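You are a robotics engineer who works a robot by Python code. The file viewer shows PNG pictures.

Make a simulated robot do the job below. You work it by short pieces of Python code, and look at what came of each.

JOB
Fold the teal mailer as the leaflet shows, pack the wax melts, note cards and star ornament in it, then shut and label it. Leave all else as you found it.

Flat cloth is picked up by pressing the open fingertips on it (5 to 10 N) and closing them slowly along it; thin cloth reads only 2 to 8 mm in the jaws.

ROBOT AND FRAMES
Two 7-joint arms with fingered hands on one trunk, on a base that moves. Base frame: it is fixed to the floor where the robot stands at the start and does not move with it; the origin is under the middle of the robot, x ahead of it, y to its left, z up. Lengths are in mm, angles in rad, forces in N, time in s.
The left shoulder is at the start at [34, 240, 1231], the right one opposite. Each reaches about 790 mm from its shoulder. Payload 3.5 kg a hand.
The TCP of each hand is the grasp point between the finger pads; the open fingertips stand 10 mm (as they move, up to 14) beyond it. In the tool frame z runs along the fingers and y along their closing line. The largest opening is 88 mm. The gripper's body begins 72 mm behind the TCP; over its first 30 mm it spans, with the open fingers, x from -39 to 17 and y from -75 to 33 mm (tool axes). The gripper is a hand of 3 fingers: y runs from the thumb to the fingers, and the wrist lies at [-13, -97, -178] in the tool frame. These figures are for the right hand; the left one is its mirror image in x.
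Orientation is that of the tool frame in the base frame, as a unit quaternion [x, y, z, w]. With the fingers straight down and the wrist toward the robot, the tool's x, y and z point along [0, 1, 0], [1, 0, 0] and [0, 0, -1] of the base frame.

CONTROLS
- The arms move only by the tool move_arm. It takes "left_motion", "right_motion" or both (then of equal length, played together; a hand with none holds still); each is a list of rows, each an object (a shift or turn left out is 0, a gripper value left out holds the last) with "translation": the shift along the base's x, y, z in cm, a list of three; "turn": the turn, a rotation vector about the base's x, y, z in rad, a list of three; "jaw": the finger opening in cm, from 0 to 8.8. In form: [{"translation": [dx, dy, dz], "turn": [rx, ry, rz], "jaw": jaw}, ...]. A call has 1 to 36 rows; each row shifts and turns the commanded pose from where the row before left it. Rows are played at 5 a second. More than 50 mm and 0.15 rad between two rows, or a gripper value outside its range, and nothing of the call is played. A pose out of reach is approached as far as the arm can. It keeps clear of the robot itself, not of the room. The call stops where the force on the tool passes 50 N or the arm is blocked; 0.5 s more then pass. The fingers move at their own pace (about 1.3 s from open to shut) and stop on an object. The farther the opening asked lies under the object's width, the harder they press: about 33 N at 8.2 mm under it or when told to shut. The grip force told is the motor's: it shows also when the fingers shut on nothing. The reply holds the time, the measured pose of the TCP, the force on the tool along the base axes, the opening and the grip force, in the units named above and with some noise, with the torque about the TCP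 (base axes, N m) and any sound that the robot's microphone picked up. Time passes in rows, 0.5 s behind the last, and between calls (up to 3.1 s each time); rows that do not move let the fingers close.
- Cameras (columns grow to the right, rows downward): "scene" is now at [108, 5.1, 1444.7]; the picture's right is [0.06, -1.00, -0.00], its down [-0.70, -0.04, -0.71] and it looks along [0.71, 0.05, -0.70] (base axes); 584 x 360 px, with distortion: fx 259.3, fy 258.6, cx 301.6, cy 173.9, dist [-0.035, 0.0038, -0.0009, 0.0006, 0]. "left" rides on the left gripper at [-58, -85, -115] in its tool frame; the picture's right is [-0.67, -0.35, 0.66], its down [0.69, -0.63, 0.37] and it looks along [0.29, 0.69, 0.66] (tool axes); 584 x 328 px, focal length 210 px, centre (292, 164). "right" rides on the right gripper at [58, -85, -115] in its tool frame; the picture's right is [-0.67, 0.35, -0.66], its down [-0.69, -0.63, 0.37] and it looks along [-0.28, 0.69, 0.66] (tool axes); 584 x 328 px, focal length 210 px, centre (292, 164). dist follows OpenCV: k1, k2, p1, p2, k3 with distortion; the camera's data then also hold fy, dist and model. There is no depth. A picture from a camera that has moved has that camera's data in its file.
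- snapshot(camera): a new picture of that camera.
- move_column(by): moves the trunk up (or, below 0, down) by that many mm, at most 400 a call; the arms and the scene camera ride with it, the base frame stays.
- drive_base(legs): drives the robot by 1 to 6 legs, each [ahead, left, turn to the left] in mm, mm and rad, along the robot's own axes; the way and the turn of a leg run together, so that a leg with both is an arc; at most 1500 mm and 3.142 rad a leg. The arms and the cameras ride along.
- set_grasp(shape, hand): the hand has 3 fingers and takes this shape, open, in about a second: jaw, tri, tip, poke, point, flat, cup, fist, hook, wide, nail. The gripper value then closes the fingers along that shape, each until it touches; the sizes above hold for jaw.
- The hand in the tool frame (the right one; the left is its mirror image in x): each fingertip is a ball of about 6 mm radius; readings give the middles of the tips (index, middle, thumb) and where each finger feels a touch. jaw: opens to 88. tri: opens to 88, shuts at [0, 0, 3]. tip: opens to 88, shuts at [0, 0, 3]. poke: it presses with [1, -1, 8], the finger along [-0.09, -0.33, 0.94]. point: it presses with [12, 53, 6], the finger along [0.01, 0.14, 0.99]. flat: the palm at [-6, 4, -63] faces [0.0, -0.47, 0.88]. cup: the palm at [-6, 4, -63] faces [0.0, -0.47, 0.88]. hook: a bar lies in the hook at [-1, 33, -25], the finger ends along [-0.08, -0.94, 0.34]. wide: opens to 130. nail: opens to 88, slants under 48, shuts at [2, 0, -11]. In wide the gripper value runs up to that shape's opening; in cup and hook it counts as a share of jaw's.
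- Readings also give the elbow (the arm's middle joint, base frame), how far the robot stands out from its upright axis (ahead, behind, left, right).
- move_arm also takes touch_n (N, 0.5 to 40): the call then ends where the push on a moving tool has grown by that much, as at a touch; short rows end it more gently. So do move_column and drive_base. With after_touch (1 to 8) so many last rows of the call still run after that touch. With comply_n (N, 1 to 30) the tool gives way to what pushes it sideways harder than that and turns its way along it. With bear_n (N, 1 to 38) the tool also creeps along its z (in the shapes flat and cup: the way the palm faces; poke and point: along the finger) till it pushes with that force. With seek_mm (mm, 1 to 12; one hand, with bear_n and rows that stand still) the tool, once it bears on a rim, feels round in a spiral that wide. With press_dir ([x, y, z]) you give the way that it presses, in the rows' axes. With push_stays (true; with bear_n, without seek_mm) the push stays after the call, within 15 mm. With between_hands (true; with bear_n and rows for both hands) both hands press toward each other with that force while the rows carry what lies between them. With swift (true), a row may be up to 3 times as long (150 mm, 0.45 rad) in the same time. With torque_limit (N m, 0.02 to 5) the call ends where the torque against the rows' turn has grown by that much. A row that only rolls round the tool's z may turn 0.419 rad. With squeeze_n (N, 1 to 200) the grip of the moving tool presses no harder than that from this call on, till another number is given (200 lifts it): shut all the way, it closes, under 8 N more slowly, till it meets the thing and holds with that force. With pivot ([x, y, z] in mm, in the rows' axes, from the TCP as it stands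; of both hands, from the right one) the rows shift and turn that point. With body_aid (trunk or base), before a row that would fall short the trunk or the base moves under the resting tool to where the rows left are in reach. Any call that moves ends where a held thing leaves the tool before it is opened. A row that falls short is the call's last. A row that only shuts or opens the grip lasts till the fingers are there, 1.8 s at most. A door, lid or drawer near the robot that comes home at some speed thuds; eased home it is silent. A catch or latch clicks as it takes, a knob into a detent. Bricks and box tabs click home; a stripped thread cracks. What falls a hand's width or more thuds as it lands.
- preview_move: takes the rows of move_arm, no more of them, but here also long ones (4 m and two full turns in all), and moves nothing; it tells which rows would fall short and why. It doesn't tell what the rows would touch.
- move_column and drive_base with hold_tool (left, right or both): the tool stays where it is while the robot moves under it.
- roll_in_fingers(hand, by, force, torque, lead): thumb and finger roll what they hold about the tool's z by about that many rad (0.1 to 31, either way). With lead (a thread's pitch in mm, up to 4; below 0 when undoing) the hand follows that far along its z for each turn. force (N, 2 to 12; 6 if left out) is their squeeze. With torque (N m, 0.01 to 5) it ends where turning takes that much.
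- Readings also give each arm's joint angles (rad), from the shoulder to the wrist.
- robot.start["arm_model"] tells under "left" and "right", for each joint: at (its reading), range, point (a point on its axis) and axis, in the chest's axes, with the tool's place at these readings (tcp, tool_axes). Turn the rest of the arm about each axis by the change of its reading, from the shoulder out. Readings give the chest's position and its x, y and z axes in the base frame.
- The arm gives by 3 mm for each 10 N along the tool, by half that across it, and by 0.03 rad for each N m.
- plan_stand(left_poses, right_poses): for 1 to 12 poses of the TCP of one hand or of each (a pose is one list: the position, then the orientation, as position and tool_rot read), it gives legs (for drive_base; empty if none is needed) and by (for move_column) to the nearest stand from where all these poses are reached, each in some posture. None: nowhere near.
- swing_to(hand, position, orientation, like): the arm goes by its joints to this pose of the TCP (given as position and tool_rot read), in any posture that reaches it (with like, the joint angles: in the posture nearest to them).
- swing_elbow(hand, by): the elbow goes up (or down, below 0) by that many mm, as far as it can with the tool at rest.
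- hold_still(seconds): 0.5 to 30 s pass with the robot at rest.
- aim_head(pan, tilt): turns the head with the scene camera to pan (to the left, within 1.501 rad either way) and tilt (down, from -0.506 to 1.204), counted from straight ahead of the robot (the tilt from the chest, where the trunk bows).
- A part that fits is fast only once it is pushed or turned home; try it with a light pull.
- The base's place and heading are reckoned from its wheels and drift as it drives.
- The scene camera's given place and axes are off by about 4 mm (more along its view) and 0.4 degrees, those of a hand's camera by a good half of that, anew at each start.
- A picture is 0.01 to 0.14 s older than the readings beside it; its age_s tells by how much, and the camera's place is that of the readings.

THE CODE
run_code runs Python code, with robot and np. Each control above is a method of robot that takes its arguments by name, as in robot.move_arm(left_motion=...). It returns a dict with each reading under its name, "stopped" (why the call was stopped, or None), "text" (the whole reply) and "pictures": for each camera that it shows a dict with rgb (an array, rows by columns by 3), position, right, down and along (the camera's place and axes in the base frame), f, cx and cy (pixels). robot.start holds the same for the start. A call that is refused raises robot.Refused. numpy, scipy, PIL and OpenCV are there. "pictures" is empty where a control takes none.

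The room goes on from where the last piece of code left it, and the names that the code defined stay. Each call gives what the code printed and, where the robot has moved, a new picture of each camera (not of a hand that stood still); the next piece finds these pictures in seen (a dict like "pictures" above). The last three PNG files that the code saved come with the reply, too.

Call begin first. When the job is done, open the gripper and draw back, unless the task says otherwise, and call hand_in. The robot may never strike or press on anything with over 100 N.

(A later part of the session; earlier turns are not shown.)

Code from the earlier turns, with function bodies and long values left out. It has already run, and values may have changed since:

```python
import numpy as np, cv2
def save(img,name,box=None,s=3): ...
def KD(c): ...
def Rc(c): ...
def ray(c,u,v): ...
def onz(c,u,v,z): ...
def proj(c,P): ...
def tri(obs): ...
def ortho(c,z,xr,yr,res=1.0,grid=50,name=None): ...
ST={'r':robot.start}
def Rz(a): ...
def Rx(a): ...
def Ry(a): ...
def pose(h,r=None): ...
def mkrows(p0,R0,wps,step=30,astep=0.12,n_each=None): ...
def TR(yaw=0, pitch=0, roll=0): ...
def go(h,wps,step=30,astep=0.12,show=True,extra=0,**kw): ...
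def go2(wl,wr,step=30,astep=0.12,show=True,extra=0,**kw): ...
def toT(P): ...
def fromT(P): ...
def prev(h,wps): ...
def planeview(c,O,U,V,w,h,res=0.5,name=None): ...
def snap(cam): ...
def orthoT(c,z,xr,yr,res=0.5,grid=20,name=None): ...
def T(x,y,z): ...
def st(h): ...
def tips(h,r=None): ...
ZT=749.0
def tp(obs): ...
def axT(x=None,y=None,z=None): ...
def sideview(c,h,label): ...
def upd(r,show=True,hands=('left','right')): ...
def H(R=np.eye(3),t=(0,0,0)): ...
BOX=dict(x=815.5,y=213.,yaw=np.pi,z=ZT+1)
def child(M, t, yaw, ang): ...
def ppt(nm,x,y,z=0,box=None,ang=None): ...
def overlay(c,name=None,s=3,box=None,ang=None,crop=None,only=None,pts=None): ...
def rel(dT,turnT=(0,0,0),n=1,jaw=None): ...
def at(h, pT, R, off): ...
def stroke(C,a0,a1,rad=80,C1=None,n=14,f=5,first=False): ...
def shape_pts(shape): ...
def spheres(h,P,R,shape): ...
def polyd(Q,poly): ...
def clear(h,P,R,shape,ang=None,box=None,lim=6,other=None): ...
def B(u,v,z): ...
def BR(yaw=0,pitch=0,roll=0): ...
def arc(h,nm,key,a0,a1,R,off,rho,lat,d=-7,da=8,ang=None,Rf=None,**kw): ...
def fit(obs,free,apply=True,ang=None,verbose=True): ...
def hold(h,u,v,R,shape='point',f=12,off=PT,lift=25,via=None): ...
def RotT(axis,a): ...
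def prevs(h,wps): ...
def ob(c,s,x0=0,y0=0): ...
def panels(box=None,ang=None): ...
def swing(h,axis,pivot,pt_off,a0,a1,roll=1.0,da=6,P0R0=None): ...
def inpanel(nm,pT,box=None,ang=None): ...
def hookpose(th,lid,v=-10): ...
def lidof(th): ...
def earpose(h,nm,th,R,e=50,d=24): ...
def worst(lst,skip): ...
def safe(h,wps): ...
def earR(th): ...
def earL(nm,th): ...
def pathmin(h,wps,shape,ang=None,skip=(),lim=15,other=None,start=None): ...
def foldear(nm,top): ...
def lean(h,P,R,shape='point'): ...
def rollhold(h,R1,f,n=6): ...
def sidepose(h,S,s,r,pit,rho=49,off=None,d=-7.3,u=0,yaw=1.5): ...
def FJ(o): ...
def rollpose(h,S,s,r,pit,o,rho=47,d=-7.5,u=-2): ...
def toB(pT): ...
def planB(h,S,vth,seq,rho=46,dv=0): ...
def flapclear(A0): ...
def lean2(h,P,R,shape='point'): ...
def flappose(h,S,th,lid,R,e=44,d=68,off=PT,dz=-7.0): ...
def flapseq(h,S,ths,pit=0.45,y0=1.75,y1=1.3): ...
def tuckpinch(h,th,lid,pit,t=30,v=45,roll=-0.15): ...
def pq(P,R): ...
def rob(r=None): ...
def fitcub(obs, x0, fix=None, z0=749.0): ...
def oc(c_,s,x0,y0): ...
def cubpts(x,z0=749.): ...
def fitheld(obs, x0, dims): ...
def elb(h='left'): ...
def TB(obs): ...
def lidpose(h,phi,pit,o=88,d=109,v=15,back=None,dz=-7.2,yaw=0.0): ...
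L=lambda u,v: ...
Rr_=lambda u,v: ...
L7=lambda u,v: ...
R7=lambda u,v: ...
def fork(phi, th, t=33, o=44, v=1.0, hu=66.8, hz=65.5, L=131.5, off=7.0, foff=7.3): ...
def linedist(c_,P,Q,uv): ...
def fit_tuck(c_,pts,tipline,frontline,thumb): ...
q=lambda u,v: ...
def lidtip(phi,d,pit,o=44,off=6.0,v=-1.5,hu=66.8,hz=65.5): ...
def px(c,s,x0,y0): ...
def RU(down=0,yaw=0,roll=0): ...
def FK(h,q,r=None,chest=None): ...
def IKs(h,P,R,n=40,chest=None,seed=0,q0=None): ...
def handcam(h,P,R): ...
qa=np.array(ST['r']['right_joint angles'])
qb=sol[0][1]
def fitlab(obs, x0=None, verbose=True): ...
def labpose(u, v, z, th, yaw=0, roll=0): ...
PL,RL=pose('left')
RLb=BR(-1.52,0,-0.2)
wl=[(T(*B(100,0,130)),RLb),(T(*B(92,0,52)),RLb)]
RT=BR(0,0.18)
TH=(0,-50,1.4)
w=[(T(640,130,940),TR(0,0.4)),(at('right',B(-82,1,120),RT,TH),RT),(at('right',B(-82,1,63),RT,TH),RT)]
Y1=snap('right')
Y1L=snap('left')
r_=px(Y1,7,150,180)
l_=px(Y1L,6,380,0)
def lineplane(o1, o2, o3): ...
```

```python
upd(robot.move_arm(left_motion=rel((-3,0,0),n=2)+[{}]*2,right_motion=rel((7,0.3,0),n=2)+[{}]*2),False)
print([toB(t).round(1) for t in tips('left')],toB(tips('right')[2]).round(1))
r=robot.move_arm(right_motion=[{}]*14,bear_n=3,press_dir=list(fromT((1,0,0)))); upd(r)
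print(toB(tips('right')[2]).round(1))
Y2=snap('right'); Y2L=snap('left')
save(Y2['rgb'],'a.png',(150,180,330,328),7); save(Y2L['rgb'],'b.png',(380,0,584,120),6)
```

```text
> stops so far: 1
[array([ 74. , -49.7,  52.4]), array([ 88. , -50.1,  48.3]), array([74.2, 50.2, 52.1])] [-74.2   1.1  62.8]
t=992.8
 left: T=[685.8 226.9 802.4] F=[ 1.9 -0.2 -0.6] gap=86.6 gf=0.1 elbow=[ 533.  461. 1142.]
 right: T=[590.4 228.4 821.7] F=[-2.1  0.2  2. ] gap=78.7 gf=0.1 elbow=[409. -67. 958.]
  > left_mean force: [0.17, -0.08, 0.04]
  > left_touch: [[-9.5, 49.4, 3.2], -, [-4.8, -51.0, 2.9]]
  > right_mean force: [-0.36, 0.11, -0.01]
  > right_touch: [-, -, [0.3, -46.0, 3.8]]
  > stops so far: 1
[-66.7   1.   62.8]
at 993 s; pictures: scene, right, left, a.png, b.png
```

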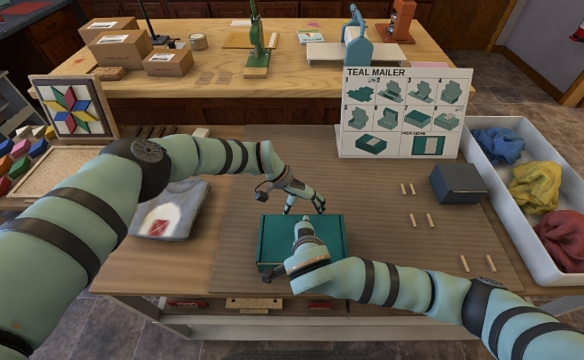

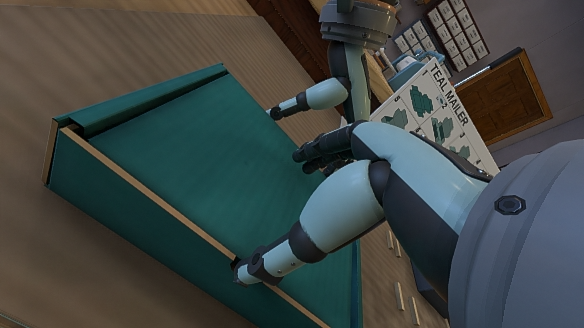

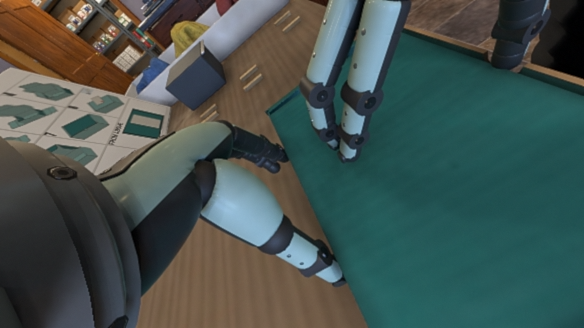

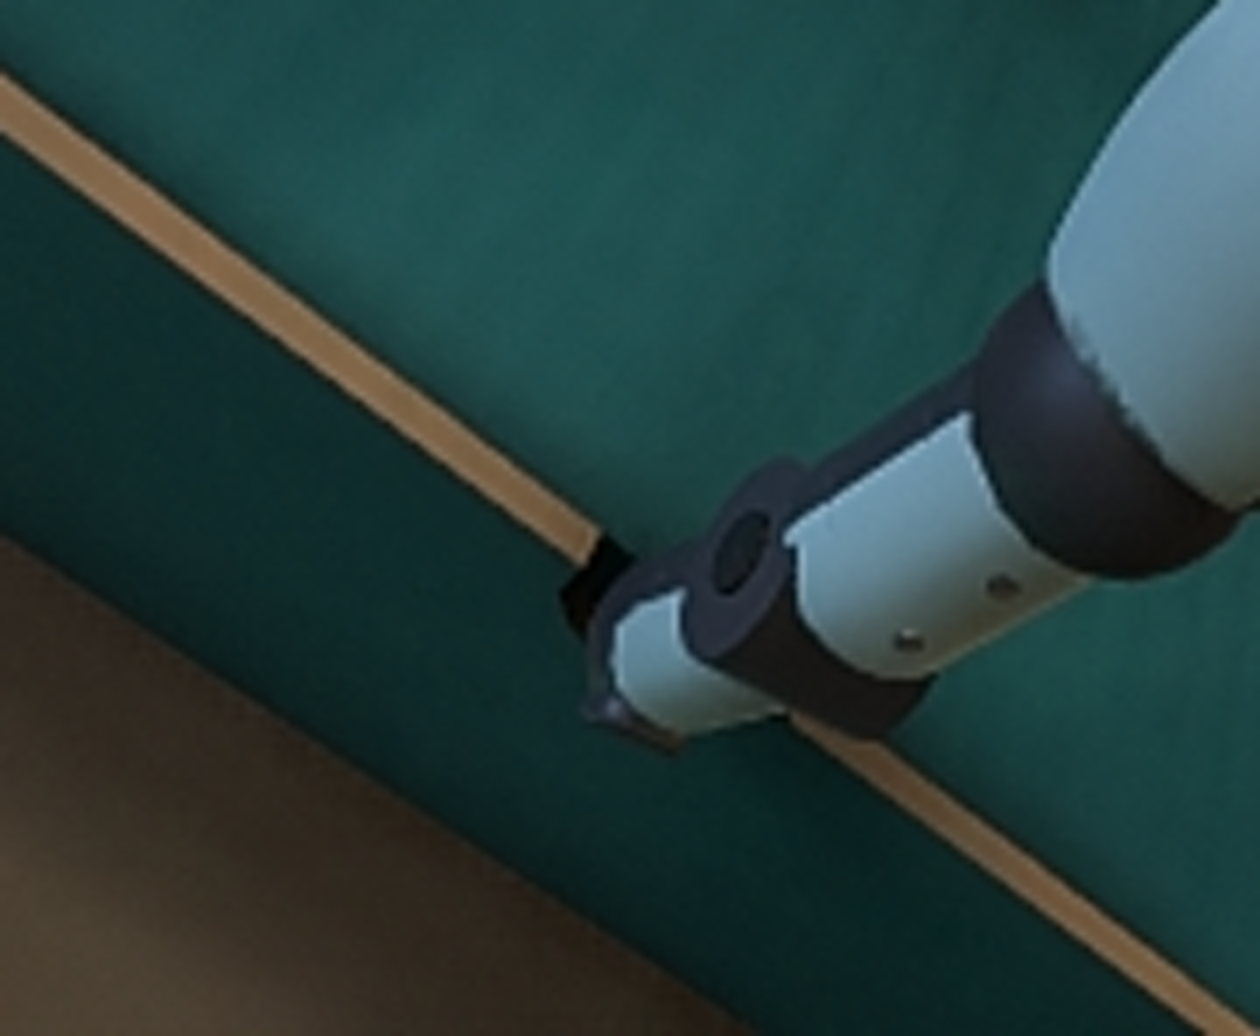

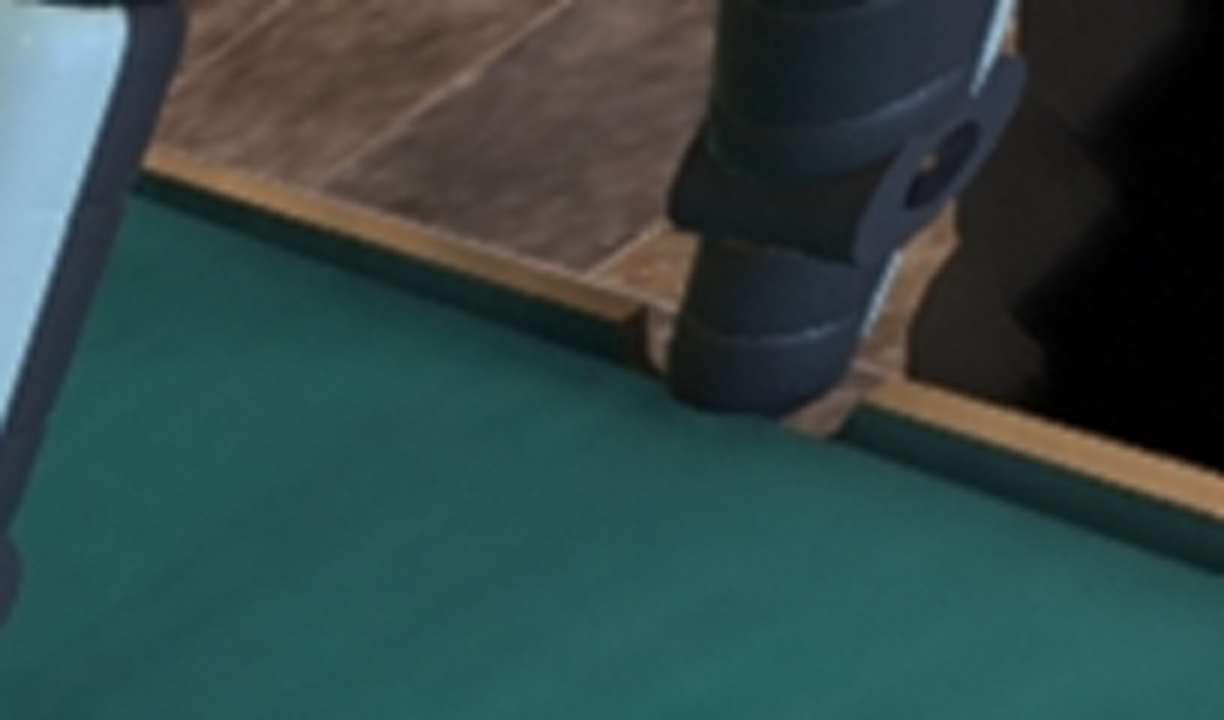

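```python
upd(robot.move_arm(right_motion=rel((-3.5,0,0),n=2)+rel((0,0,-2.3),n=2)+[{}]*2),True,('right',))
print(toB(tips('right')[2]).round(1))
r=robot.move_arm(right_motion=[{}]*10,bear_n=4,press_dir=list(fromT((1,0,0)))); upd(r)
print(toB(tips('right')[2]).round(1))
r=robot.move_arm(right_motion=rel((0,0,12),n=12)+[{}]*2,bear_n=4,press_dir=list(fromT((1,0,0)))); upd(r)
print(toB(tips('right')[2]).round(1))
Y3=snap('right'); Y3L=snap('left')
save(Y3['rgb'],'a.png',(30,50,400,328),3); save(Y3L['rgb'],'b.png',(380,0,584,120),6)
```

```text
t=996.3
 right: T=[586.6 228.3 819.5] F=[ 0.  -0.2  2.1] gap=76.1 gf=0.1 elbow=[407. -66. 955.]
  > left_mean force: [2.22, -0.17, 0.25]
  > left_touch: [-, -, [-6.1, -47.4, 1.6]]
  > right_mean force: [-1.07, 0.36, 1.86]
  > right_touch: [-, -, [-0.1, -43.5, 4.0]]
  > stops so far: 1
[-67.9   1.7  61.3]
t=998.5
 left: T=[685.9 227.  802.3] F=[3.2 0.4 0.1] gap=77.1 gf=0.0 elbow=[ 533.  461. 1142.]
 right: T=[588.2 229.5 819.4] F=[-3.9  0.2  1.8] gap=75.9 gf=0.0 elbow=[408. -65. 959.]
  > left_mean force: [2.25, 0.03, -0.62]
  > left_touch: [-, -, [-6.7, -47.5, 2.0]]
  > right_mean force: [-2.56, 0.18, 1.71]
  > right_touch: [-, -, [1.1, -43.8, 4.7]]
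  > stops so far: 1
[-66.1   4.5  60.8]
t=1001.7
 left: T=[685.8 226.9 802.3] F=[ 0.  -0.2  0.1] gap=76.1 gf=0.0 elbow=[ 534.  460. 1144.]
 right: T=[596.6 229.9 831.4] F=[-0.9 -0.  -0.3] gap=85.6 gf=0.0 elbow=[411. -65. 960.]
  > left_mean force: [0.76, -0.03, -0.28]
  > left_touch: [-, -, [-6.7, -46.2, 2.4]]
  > right_mean force: [-0.2, 0.18, 0.25]
  > stops so far: 1
[-60.5   3.3  72.6]
at 1002 s; pictures: scene, right, left, a.png, b.png
```

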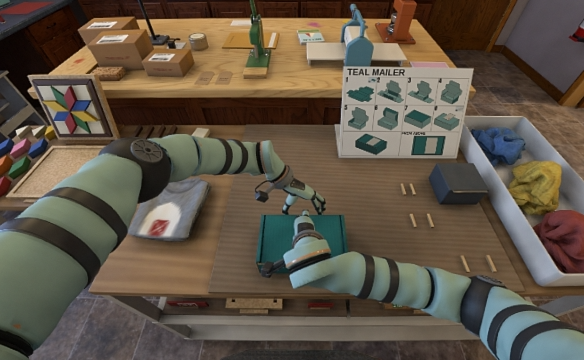

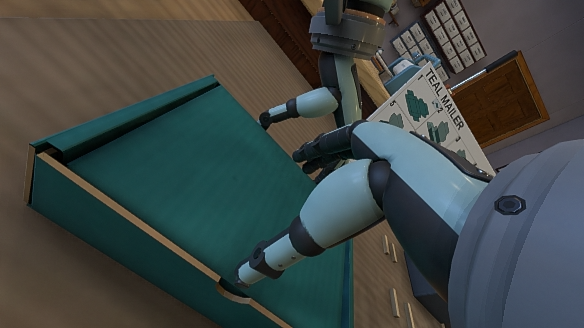

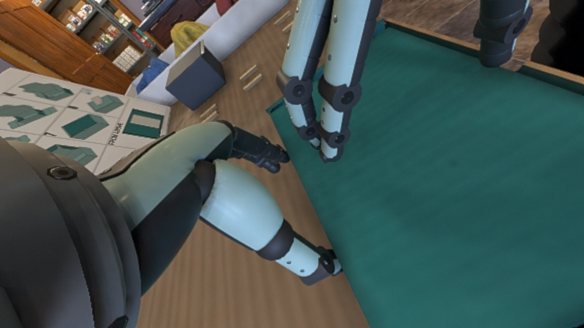

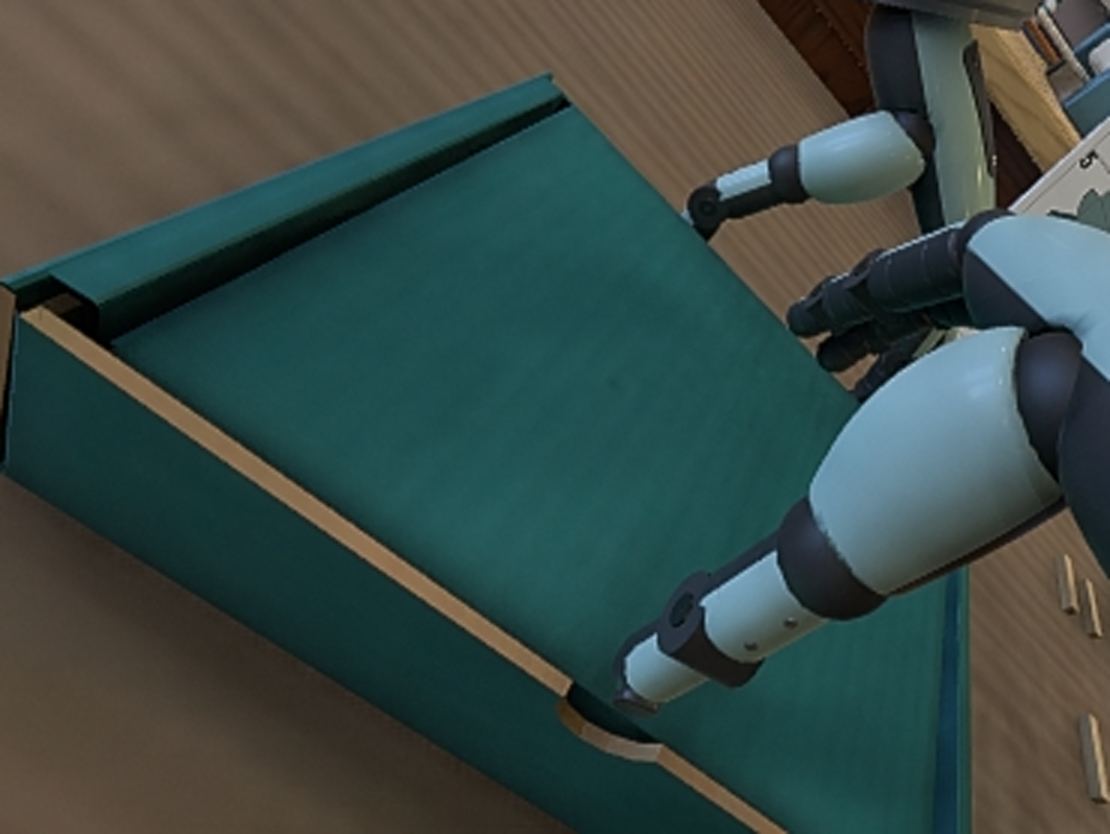

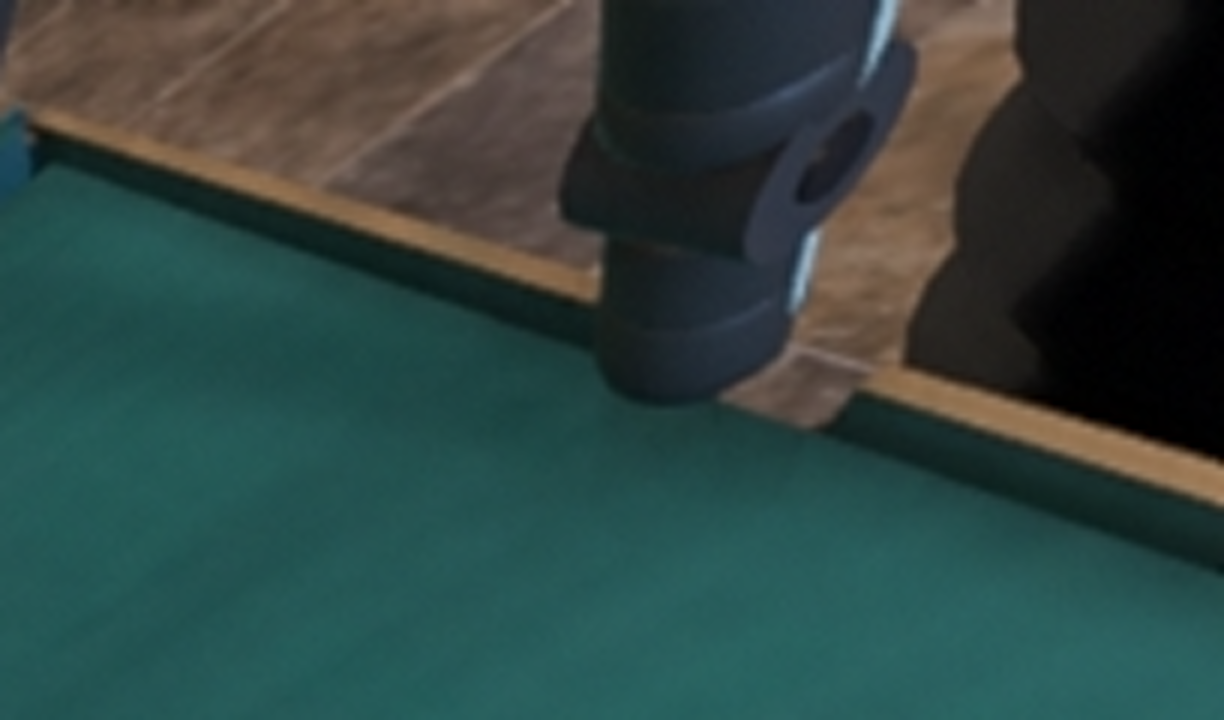

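```python
save(np.hstack([Y1L['rgb'][20:100,440:584],Y2L['rgb'][20:100,440:584]]),'a.png',None,6)
save(Y3L['rgb'],'b.png',(440,20,584,100),10)
save(Y3['rgb'],'c.png',(190,240,290,328),12)
print(ST['r']['left_fingertips'],ST['r']['right_fingertips'])
```

```text
[[-5.0, 49.0, 3.7], [8.8, 50.3, 3.0], [-1.1, -45.6, 0.4]] [[5.2, 50.2, 2.6], [-9.0, 50.4, 3.7], [-0.1, -49.8, 0.8]]
at 1002 s; pictures: a.png, b.png, c.png
```

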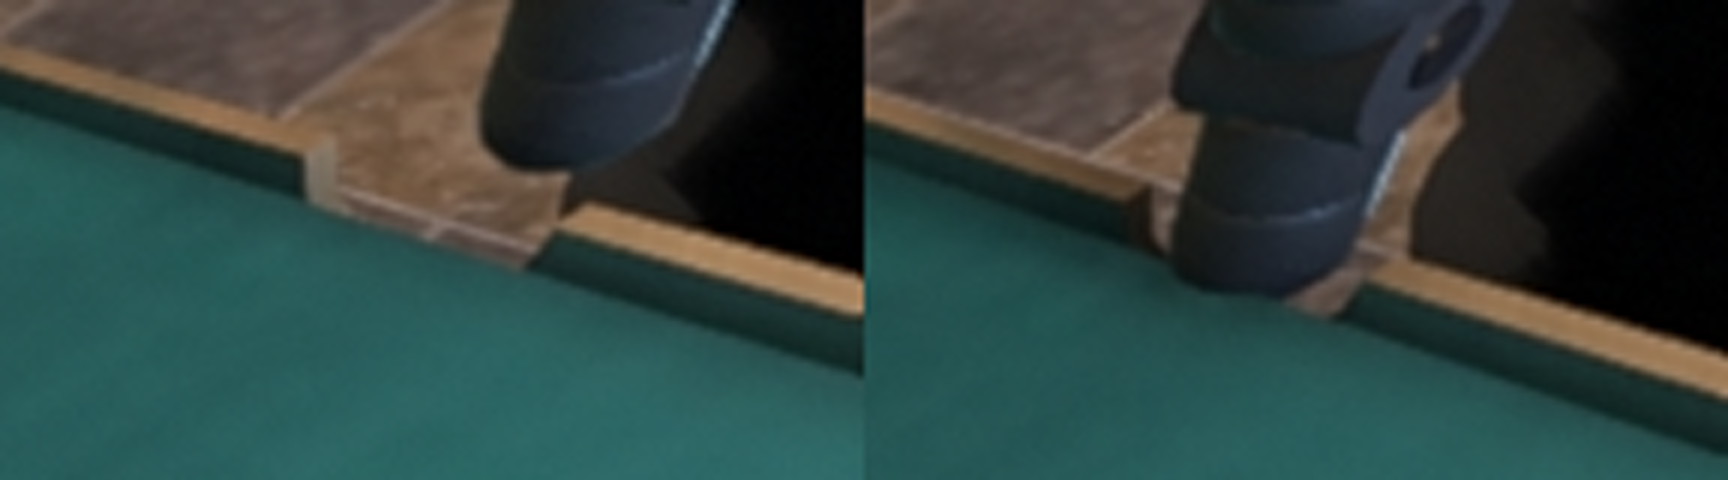

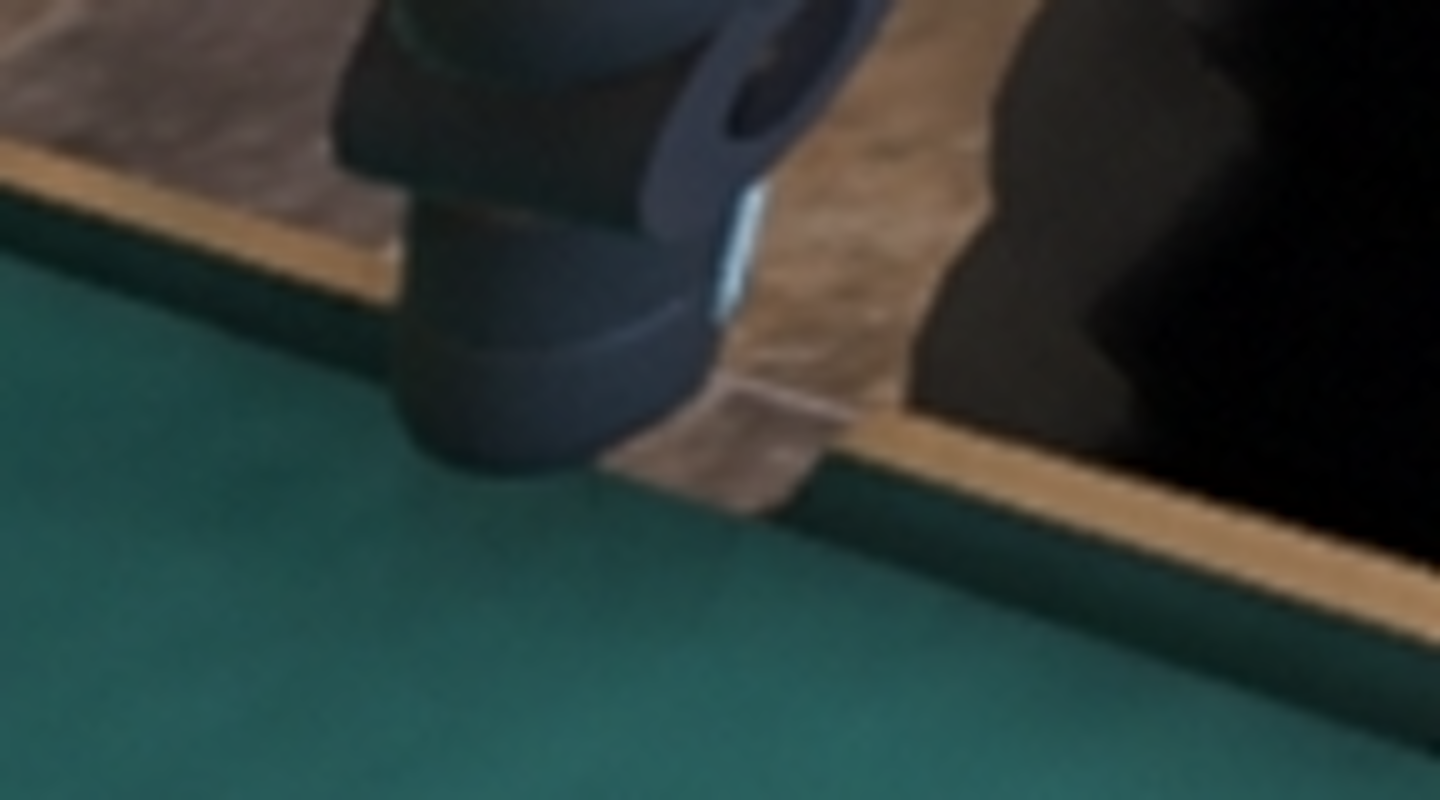

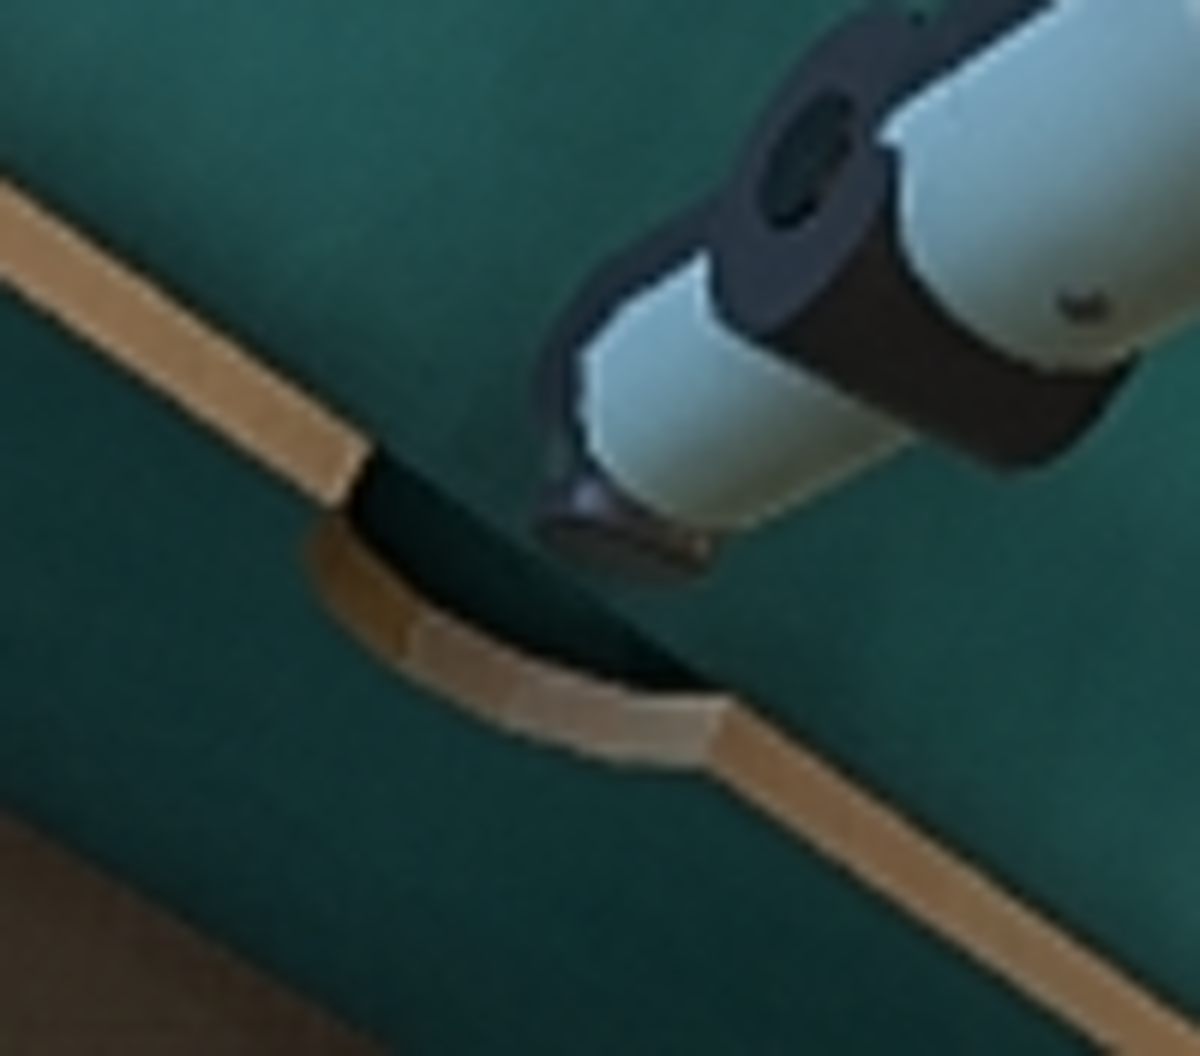

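```python
l_=px(Y3L,10,440,20); r_=px(Y3,12,190,240)
print('lid edge',lineplane(l_(0,250),l_(1440,755),r_(520,555)))
print('wall inner top',lineplane(l_(0,182),l_(1440,645),r_(300,392)))
print('wall outer top',lineplane(l_(0,135),l_(1440,565),r_(250,450)))
print('thumb',toB(tips('right')[2]).round(1))
for p in [(303,560),(400,665),(500,725),(610,762),(705,765)]:
    o,d=ray(*r_(*p)); ob_=toB(toT(o)); db=Rz(-BOX['yaw'])@toT(d); print('notch rim',(ob_+db*(-68.0-ob_[0])/db[0]).round(1))
```

```text
lid edge [-64.5   2.8  61.7]
wall inner top [-65.8  17.8  65.5]
wall outer top [-68.9  18.7  65.8]
thumb [-60.5   3.3  72.6]
notch rim [-68.   10.7  57.3]
notch rim [-68.    2.3  53.7]
notch rim [-68.   -3.5  54.4]
notch rim [-68.   -7.9  57.8]
notch rim [-68.   -9.6  63.3]
at 1002 s; pictures: none, as the robot has not moved
```

```python
upd(robot.move_arm(right_motion=rel((-11,-2.3,0),n=3)+rel((0,0,-8),n=3)+[{}]*3),True,('right',))
print(toB(tips('right')[2]).round(1))
for k in range(7):
    r=robot.move_arm(right_motion=rel((0,0,-1))+[{}]*3); upd(r,False)
    t_=r.get('right_touch'); P,R=pose('right')
    print(toB(tips('right')[2]).round(1),r['right_fingertips'][2],toT(r['right_mean force']).round(2),t_, None if not t_ or t_[2] is None else toB(toT(P+R@np.array(t_[2]))).round(1))
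    if t_: break
Y4=snap('right'); save(Y4['rgb'],'c.png',(190,220,300,328),10)
```

```text
t=1005.6
 right: T=[586.5 226.4 823.3] F=[ 0.5  0.1 -0.7] gap=85.6 gf=0.0 elbow=[400. -67. 953.]
  > left_mean force: [-0.14, -0.29, 0.46]
  > right_mean force: [-0.1, -0.19, -0.16]
  > stops so far: 1
[-70.6  -0.1  64.5]
  > stops so far: 1
[-70.3  -0.4  63.6] [-0.1, -49.8, 0.8] [0.14 0.04 0.15] None None
  > stops so far: 1
[-70.9  -0.6  62.6] [-0.1, -49.8, 0.8] [-0.09  0.01 -0.25] None None
  > stops so far: 1
[-71.3  -0.1  61.2] [-0.1, -49.8, 0.8] [-0.04 -0.11  0.03] None None
  > stops so far: 1
[-71.5  -0.1  61.5] [-0.1, -49.8, 0.8] [-0.82  0.21  0.44] None None
  > stops so far: 1
[-70.2   0.3  60.1] [-0.1, -49.8, 0.8] [-0.14  0.03  0.53] [None, None, [-1.6, -46.5, 4.8]] [-66.2  -1.1  56.7]
at 1010 s; pictures: scene, right, left, c.png
```

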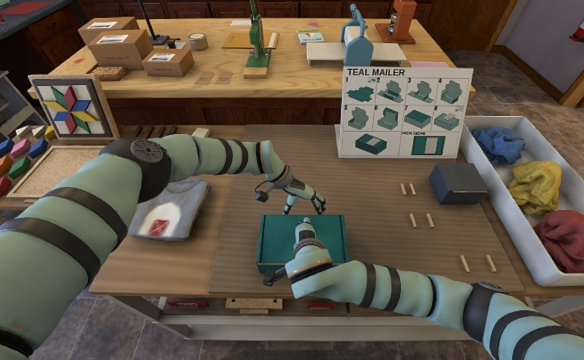

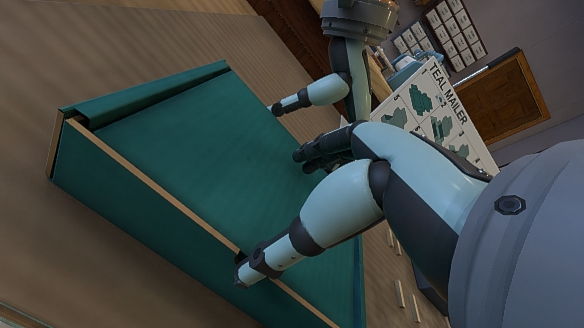

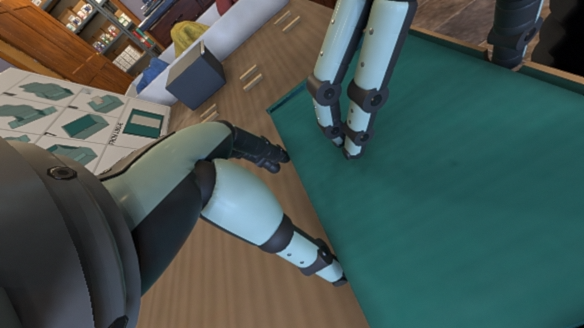

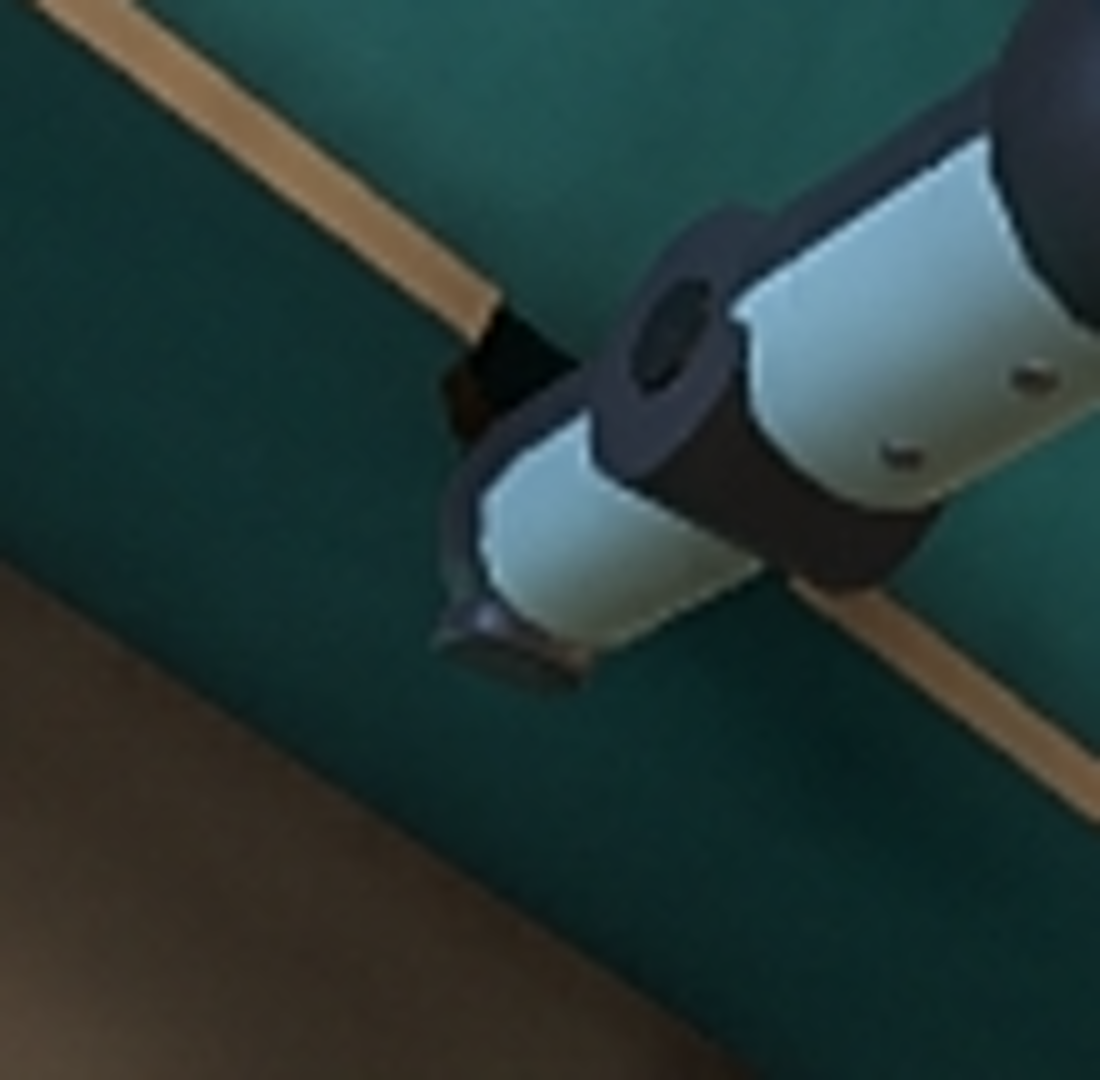

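```python
upd(robot.move_arm(right_motion=rel((-2,0.8,2.6),n=2)+[{}]*2,left_motion=rel((10,0,0),n=2)+[{}]*2),False)
upd(robot.move_arm(left_motion=rel((0,6,9),n=3,jaw=0)+[{}]*10,squeeze_n=25),True,('left',))
print([toB(t).round(1) for t in tips('left')])
for k in range(12):
    r=robot.move_arm(left_motion=rel((-1.5,0,0))+[{}]*2); upd(r,False)
    P,R=pose('left'); t_=r.get('left_touch')
    print(toB(tips('left')[0]).round(1),toT(r['left_mean force']).round(2),t_)
    if toT(r['left_mean force'])[0]>0.8 or toB(tips('left')[0])[0]<75.2: break
```

```text
> stops so far: 1
t=1014.1
 left: T=[695.8 232.4 811.6] F=[ 0.5 -0.2 -0.6] gap=34.5 gf=0.0 elbow=[ 533.  459. 1146.]
  > left_mean force: [0.08, 0.01, 0.08]
  > right_mean force: [0.04, 0.07, -0.04]
  > stops so far: 1
[array([ 84.4, -42.1,  60.9]), array([95.9, -0.7, 57.9]), array([84. , 22.5, 60.3])]
  > stops so far: 1
[ 82.6 -40.5  59.6] [-0.63 -0.14 -0.08] None
  > stops so far: 1
[ 82.1 -32.3  59.1] [ 0.04 -0.15  0.33] None
  > stops so far: 1
[ 77.2 -18.5  58.9] [-0.28  0.15  0.  ] None
  > stops so far: 1
[75.7 -1.4 60.3] [-0.1  -0.35 -0.17] None
  > stops so far: 1
[74.7  3.6 61.1] [-0.49 -0.34  0.01] None
at 1020 s; pictures: scene, left
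```

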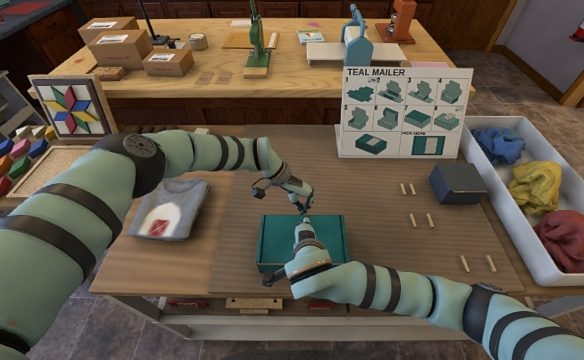

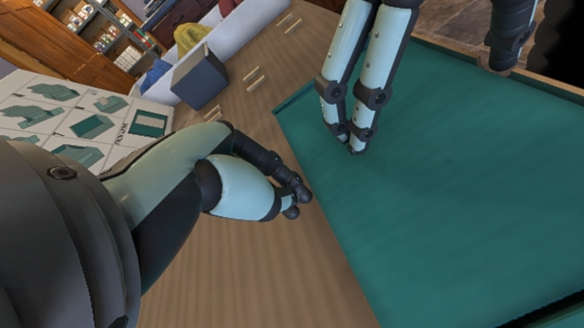

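```python
def rep():
    r=ST['r']; P,R=pose('right'); t_=r.get('right_touch')
    f=toT(r.get('right_mean force',r['right_wrist_force'])).round(2)
    print('tip',toB(tips('right')[2]).round(1),r['right_fingertips'][2],'F',f,'touch',None if not t_ or t_[2] is None else (t_[2],toB(toT(P+R@np.array(t_[2]))).round(1)),'L',toT(r.get('left_mean force',r['left_wrist_force'])).round(1),toB(tips('left')[0]).round(1))
    return f
import builtins
def upd0(r): ST['r']=r; return r
rep()
for k in range(12):
    upd0(robot.move_arm(right_motion=rel((1.5,0,0))+[{}]*3,touch_n=12)); f=rep()
    if f[0]<-6.5 or ST['r']['stopped']: break
Y5=snap('right'); Y5L=snap('left')
save(Y5['rgb'],'a.png',(190,220,300,328),10); save(Y5L['rgb'],'b.png',(440,20,584,110),9)
```

```text
tip [-71.    0.7  62. ] [-0.1, -49.8, 0.8] F [ 0.41 -0.33 -0.18] touch None L [-0.5 -0.3  0. ] [74.7  3.6 61.1]
tip [-71.4   0.4  62. ] [-0.1, -49.8, 0.8] F [ 0.17  0.01 -0.1 ] touch None L [ 0.5 -0.1 -0.4] [74.7  3.6 61.1]
tip [-69.8   0.5  63.2] [-0.1, -49.8, 0.8] F [-0.17  0.02 -0.13] touch ([0.5, -44.8, 4.5], array([-64.3,   1.1,  60.4])) L [-0.2  0.1  0.5] [74.7  3.6 61.1]
tip [-70.2   0.1  61. ] [-0.1, -50.9, 1.5] F [-0.75  0.32 -0.23] touch ([0.0, -46.3, 5.2], array([-65. ,   0.3,  58.2])) L [ 0.2 -0.  -0.1] [74.6  3.5 61.1]
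tip [-68.3   0.1  62.6] [-0.1, -50.9, 1.5] F [-0.77  0.04  0.29] touch ([-0.3, -46.7, 3.6], array([-63.8,  -0. ,  61.3])) L [-0.2 -0.   0. ] [74.7  3.4 61.1]
tip [-66.7   0.6  62.7] [-0.1, -50.9, 1.5] F [-1.72 -0.11  0.56] touch ([-0.5, -47.3, 4.4], array([-62.7,   0.2,  60.5])) L [1.1 0.  0.1] [74.8  3.6 61.2]
tip [-65.3   1.3  62.4] [-0.1, -50.9, 1.5] F [-2.75 -0.31  0.67] touch ([0.9, -49.1, 4.2], array([-63. ,   2.3,  60.1])) L [2.  0.  0.1] [75.   3.5 61.2]
tip [-63.9   1.3  61.6] [-0.1, -50.9, 1.5] F [-3.84 -0.54  1.46] touch ([0.4, -47.8, 4.2], array([-60.3,   1.8,  59.5])) L [2.9 0.1 0. ] [76.   3.9 59.9]
tip [-61.1   0.9  63. ] [-0.4, -49.0, 1.7] F [-6.63 -0.28  2.4 ] touch ([0.1, -47.2, 4.1], array([-58.9,   1.4,  60.9])) L [ 5.9 -0.1 -1. ] [76.3  4.5 61.9]
at 1030 s; pictures: scene, right, a.png, b.png
```

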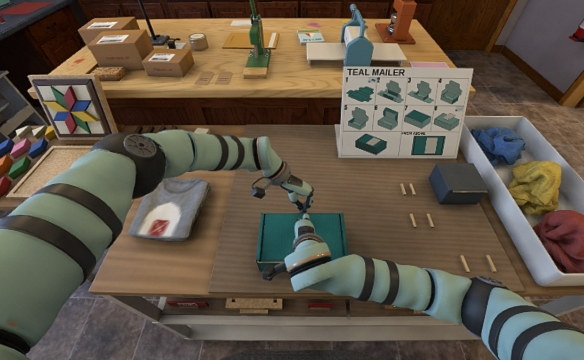

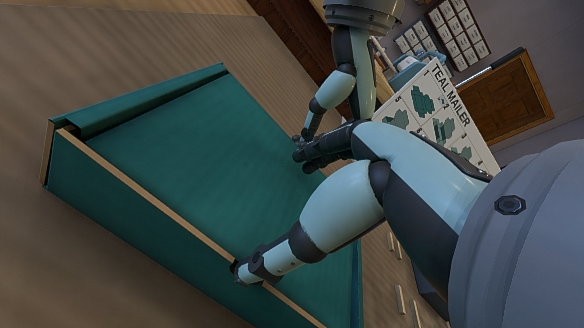

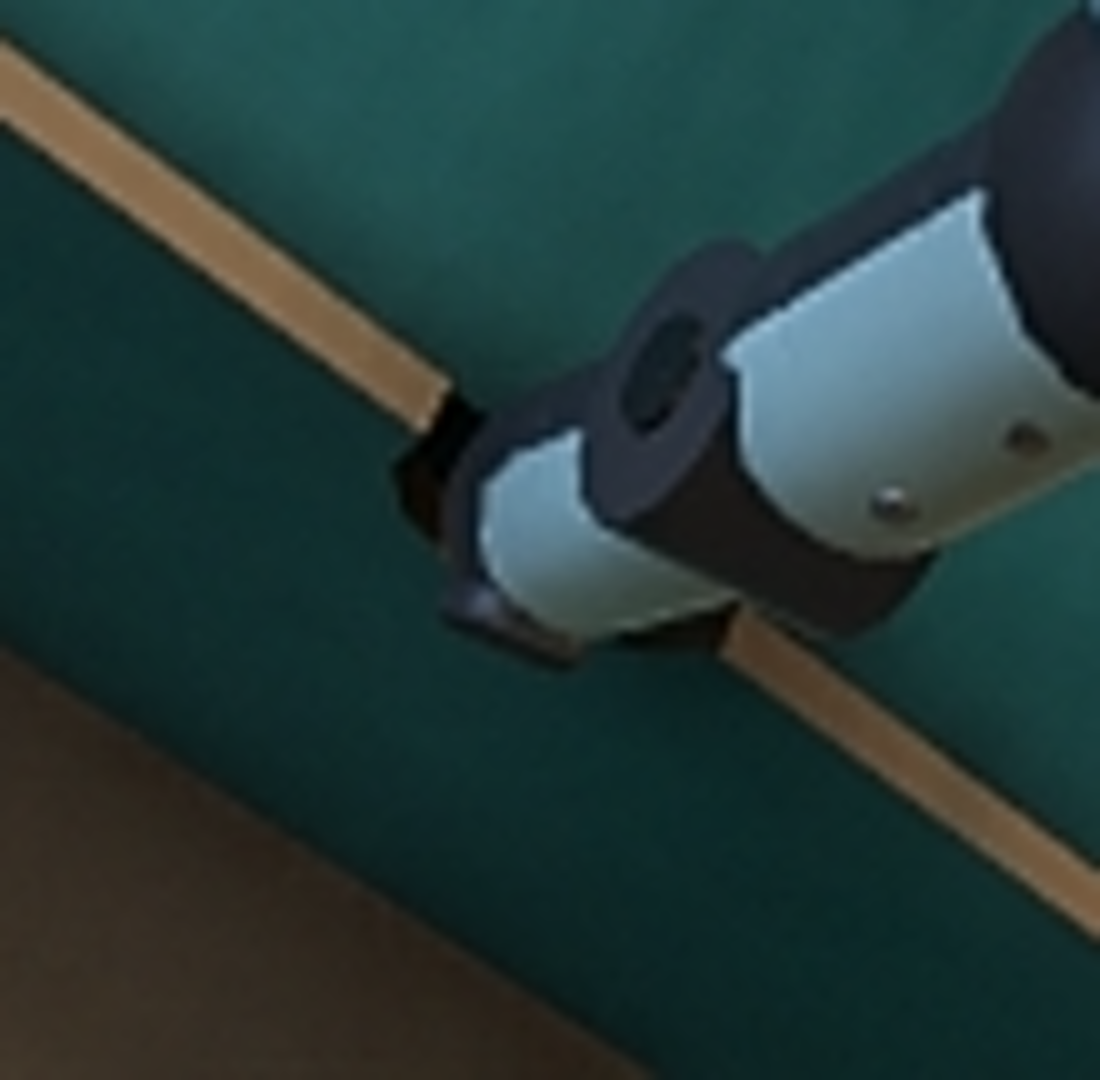

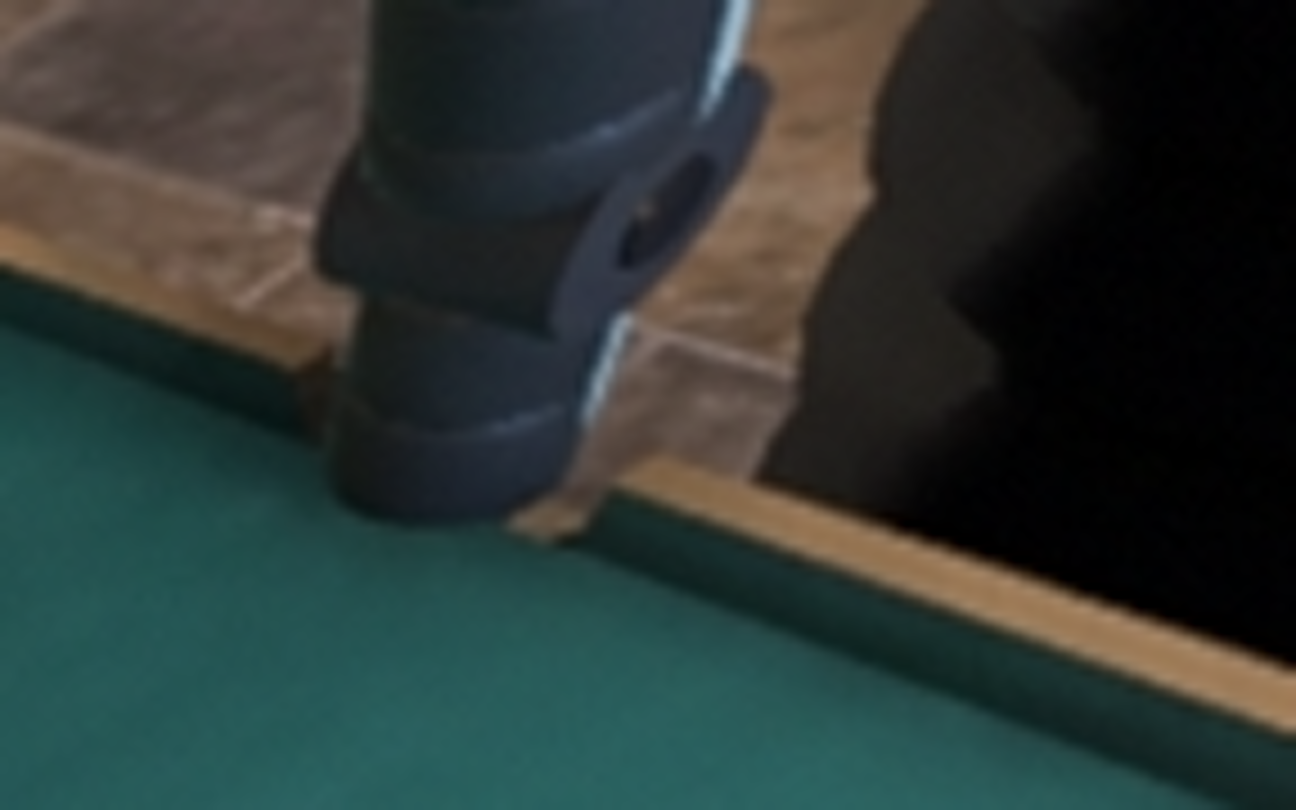

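```python
for k in range(7):
    upd0(robot.move_arm(right_motion=rel((0.15,0,1.0))+[{}]*3,touch_n=12)); f=rep()
    if f[0]>-2.5 or ST['r']['stopped']: break
Y6=snap('right'); Y6L=snap('left')
save(Y6['rgb'],'a.png',(190,220,300,328),10); save(Y6L['rgb'],'b.png',(440,20,584,110),9)
```

```text
tip [-62.1   1.9  64.3] [0.4, -50.2, 0.4] F [-5.15 -0.2   1.5 ] touch ([0.4, -48.3, 3.5], array([-59.7,   1.9,  61.5])) L [ 6.6 -0.2 -1. ] [76.3  4.5 61.9]
tip [-58.6   0.6  66.3] [-0.8, -48.5, 0.4] F [-2.93  0.    3.17] touch ([-0.6, -48.6, 5.0], array([-57.9,   0.8,  61.7])) L [4.2 0.2 0. ] [75.6  4.9 62.8]
tip [-56.6   1.8  66.3] [0.3, -47.0, 0.9] F [-1.93 -0.3   2.51] touch ([0.6, -48.0, 6.3], array([-56.6,   2.1,  60.8])) L [ 3.4 -0.2 -0.3] [74.9  4.1 62.1]
at 1035 s; pictures: scene, right, a.png, b.png
```

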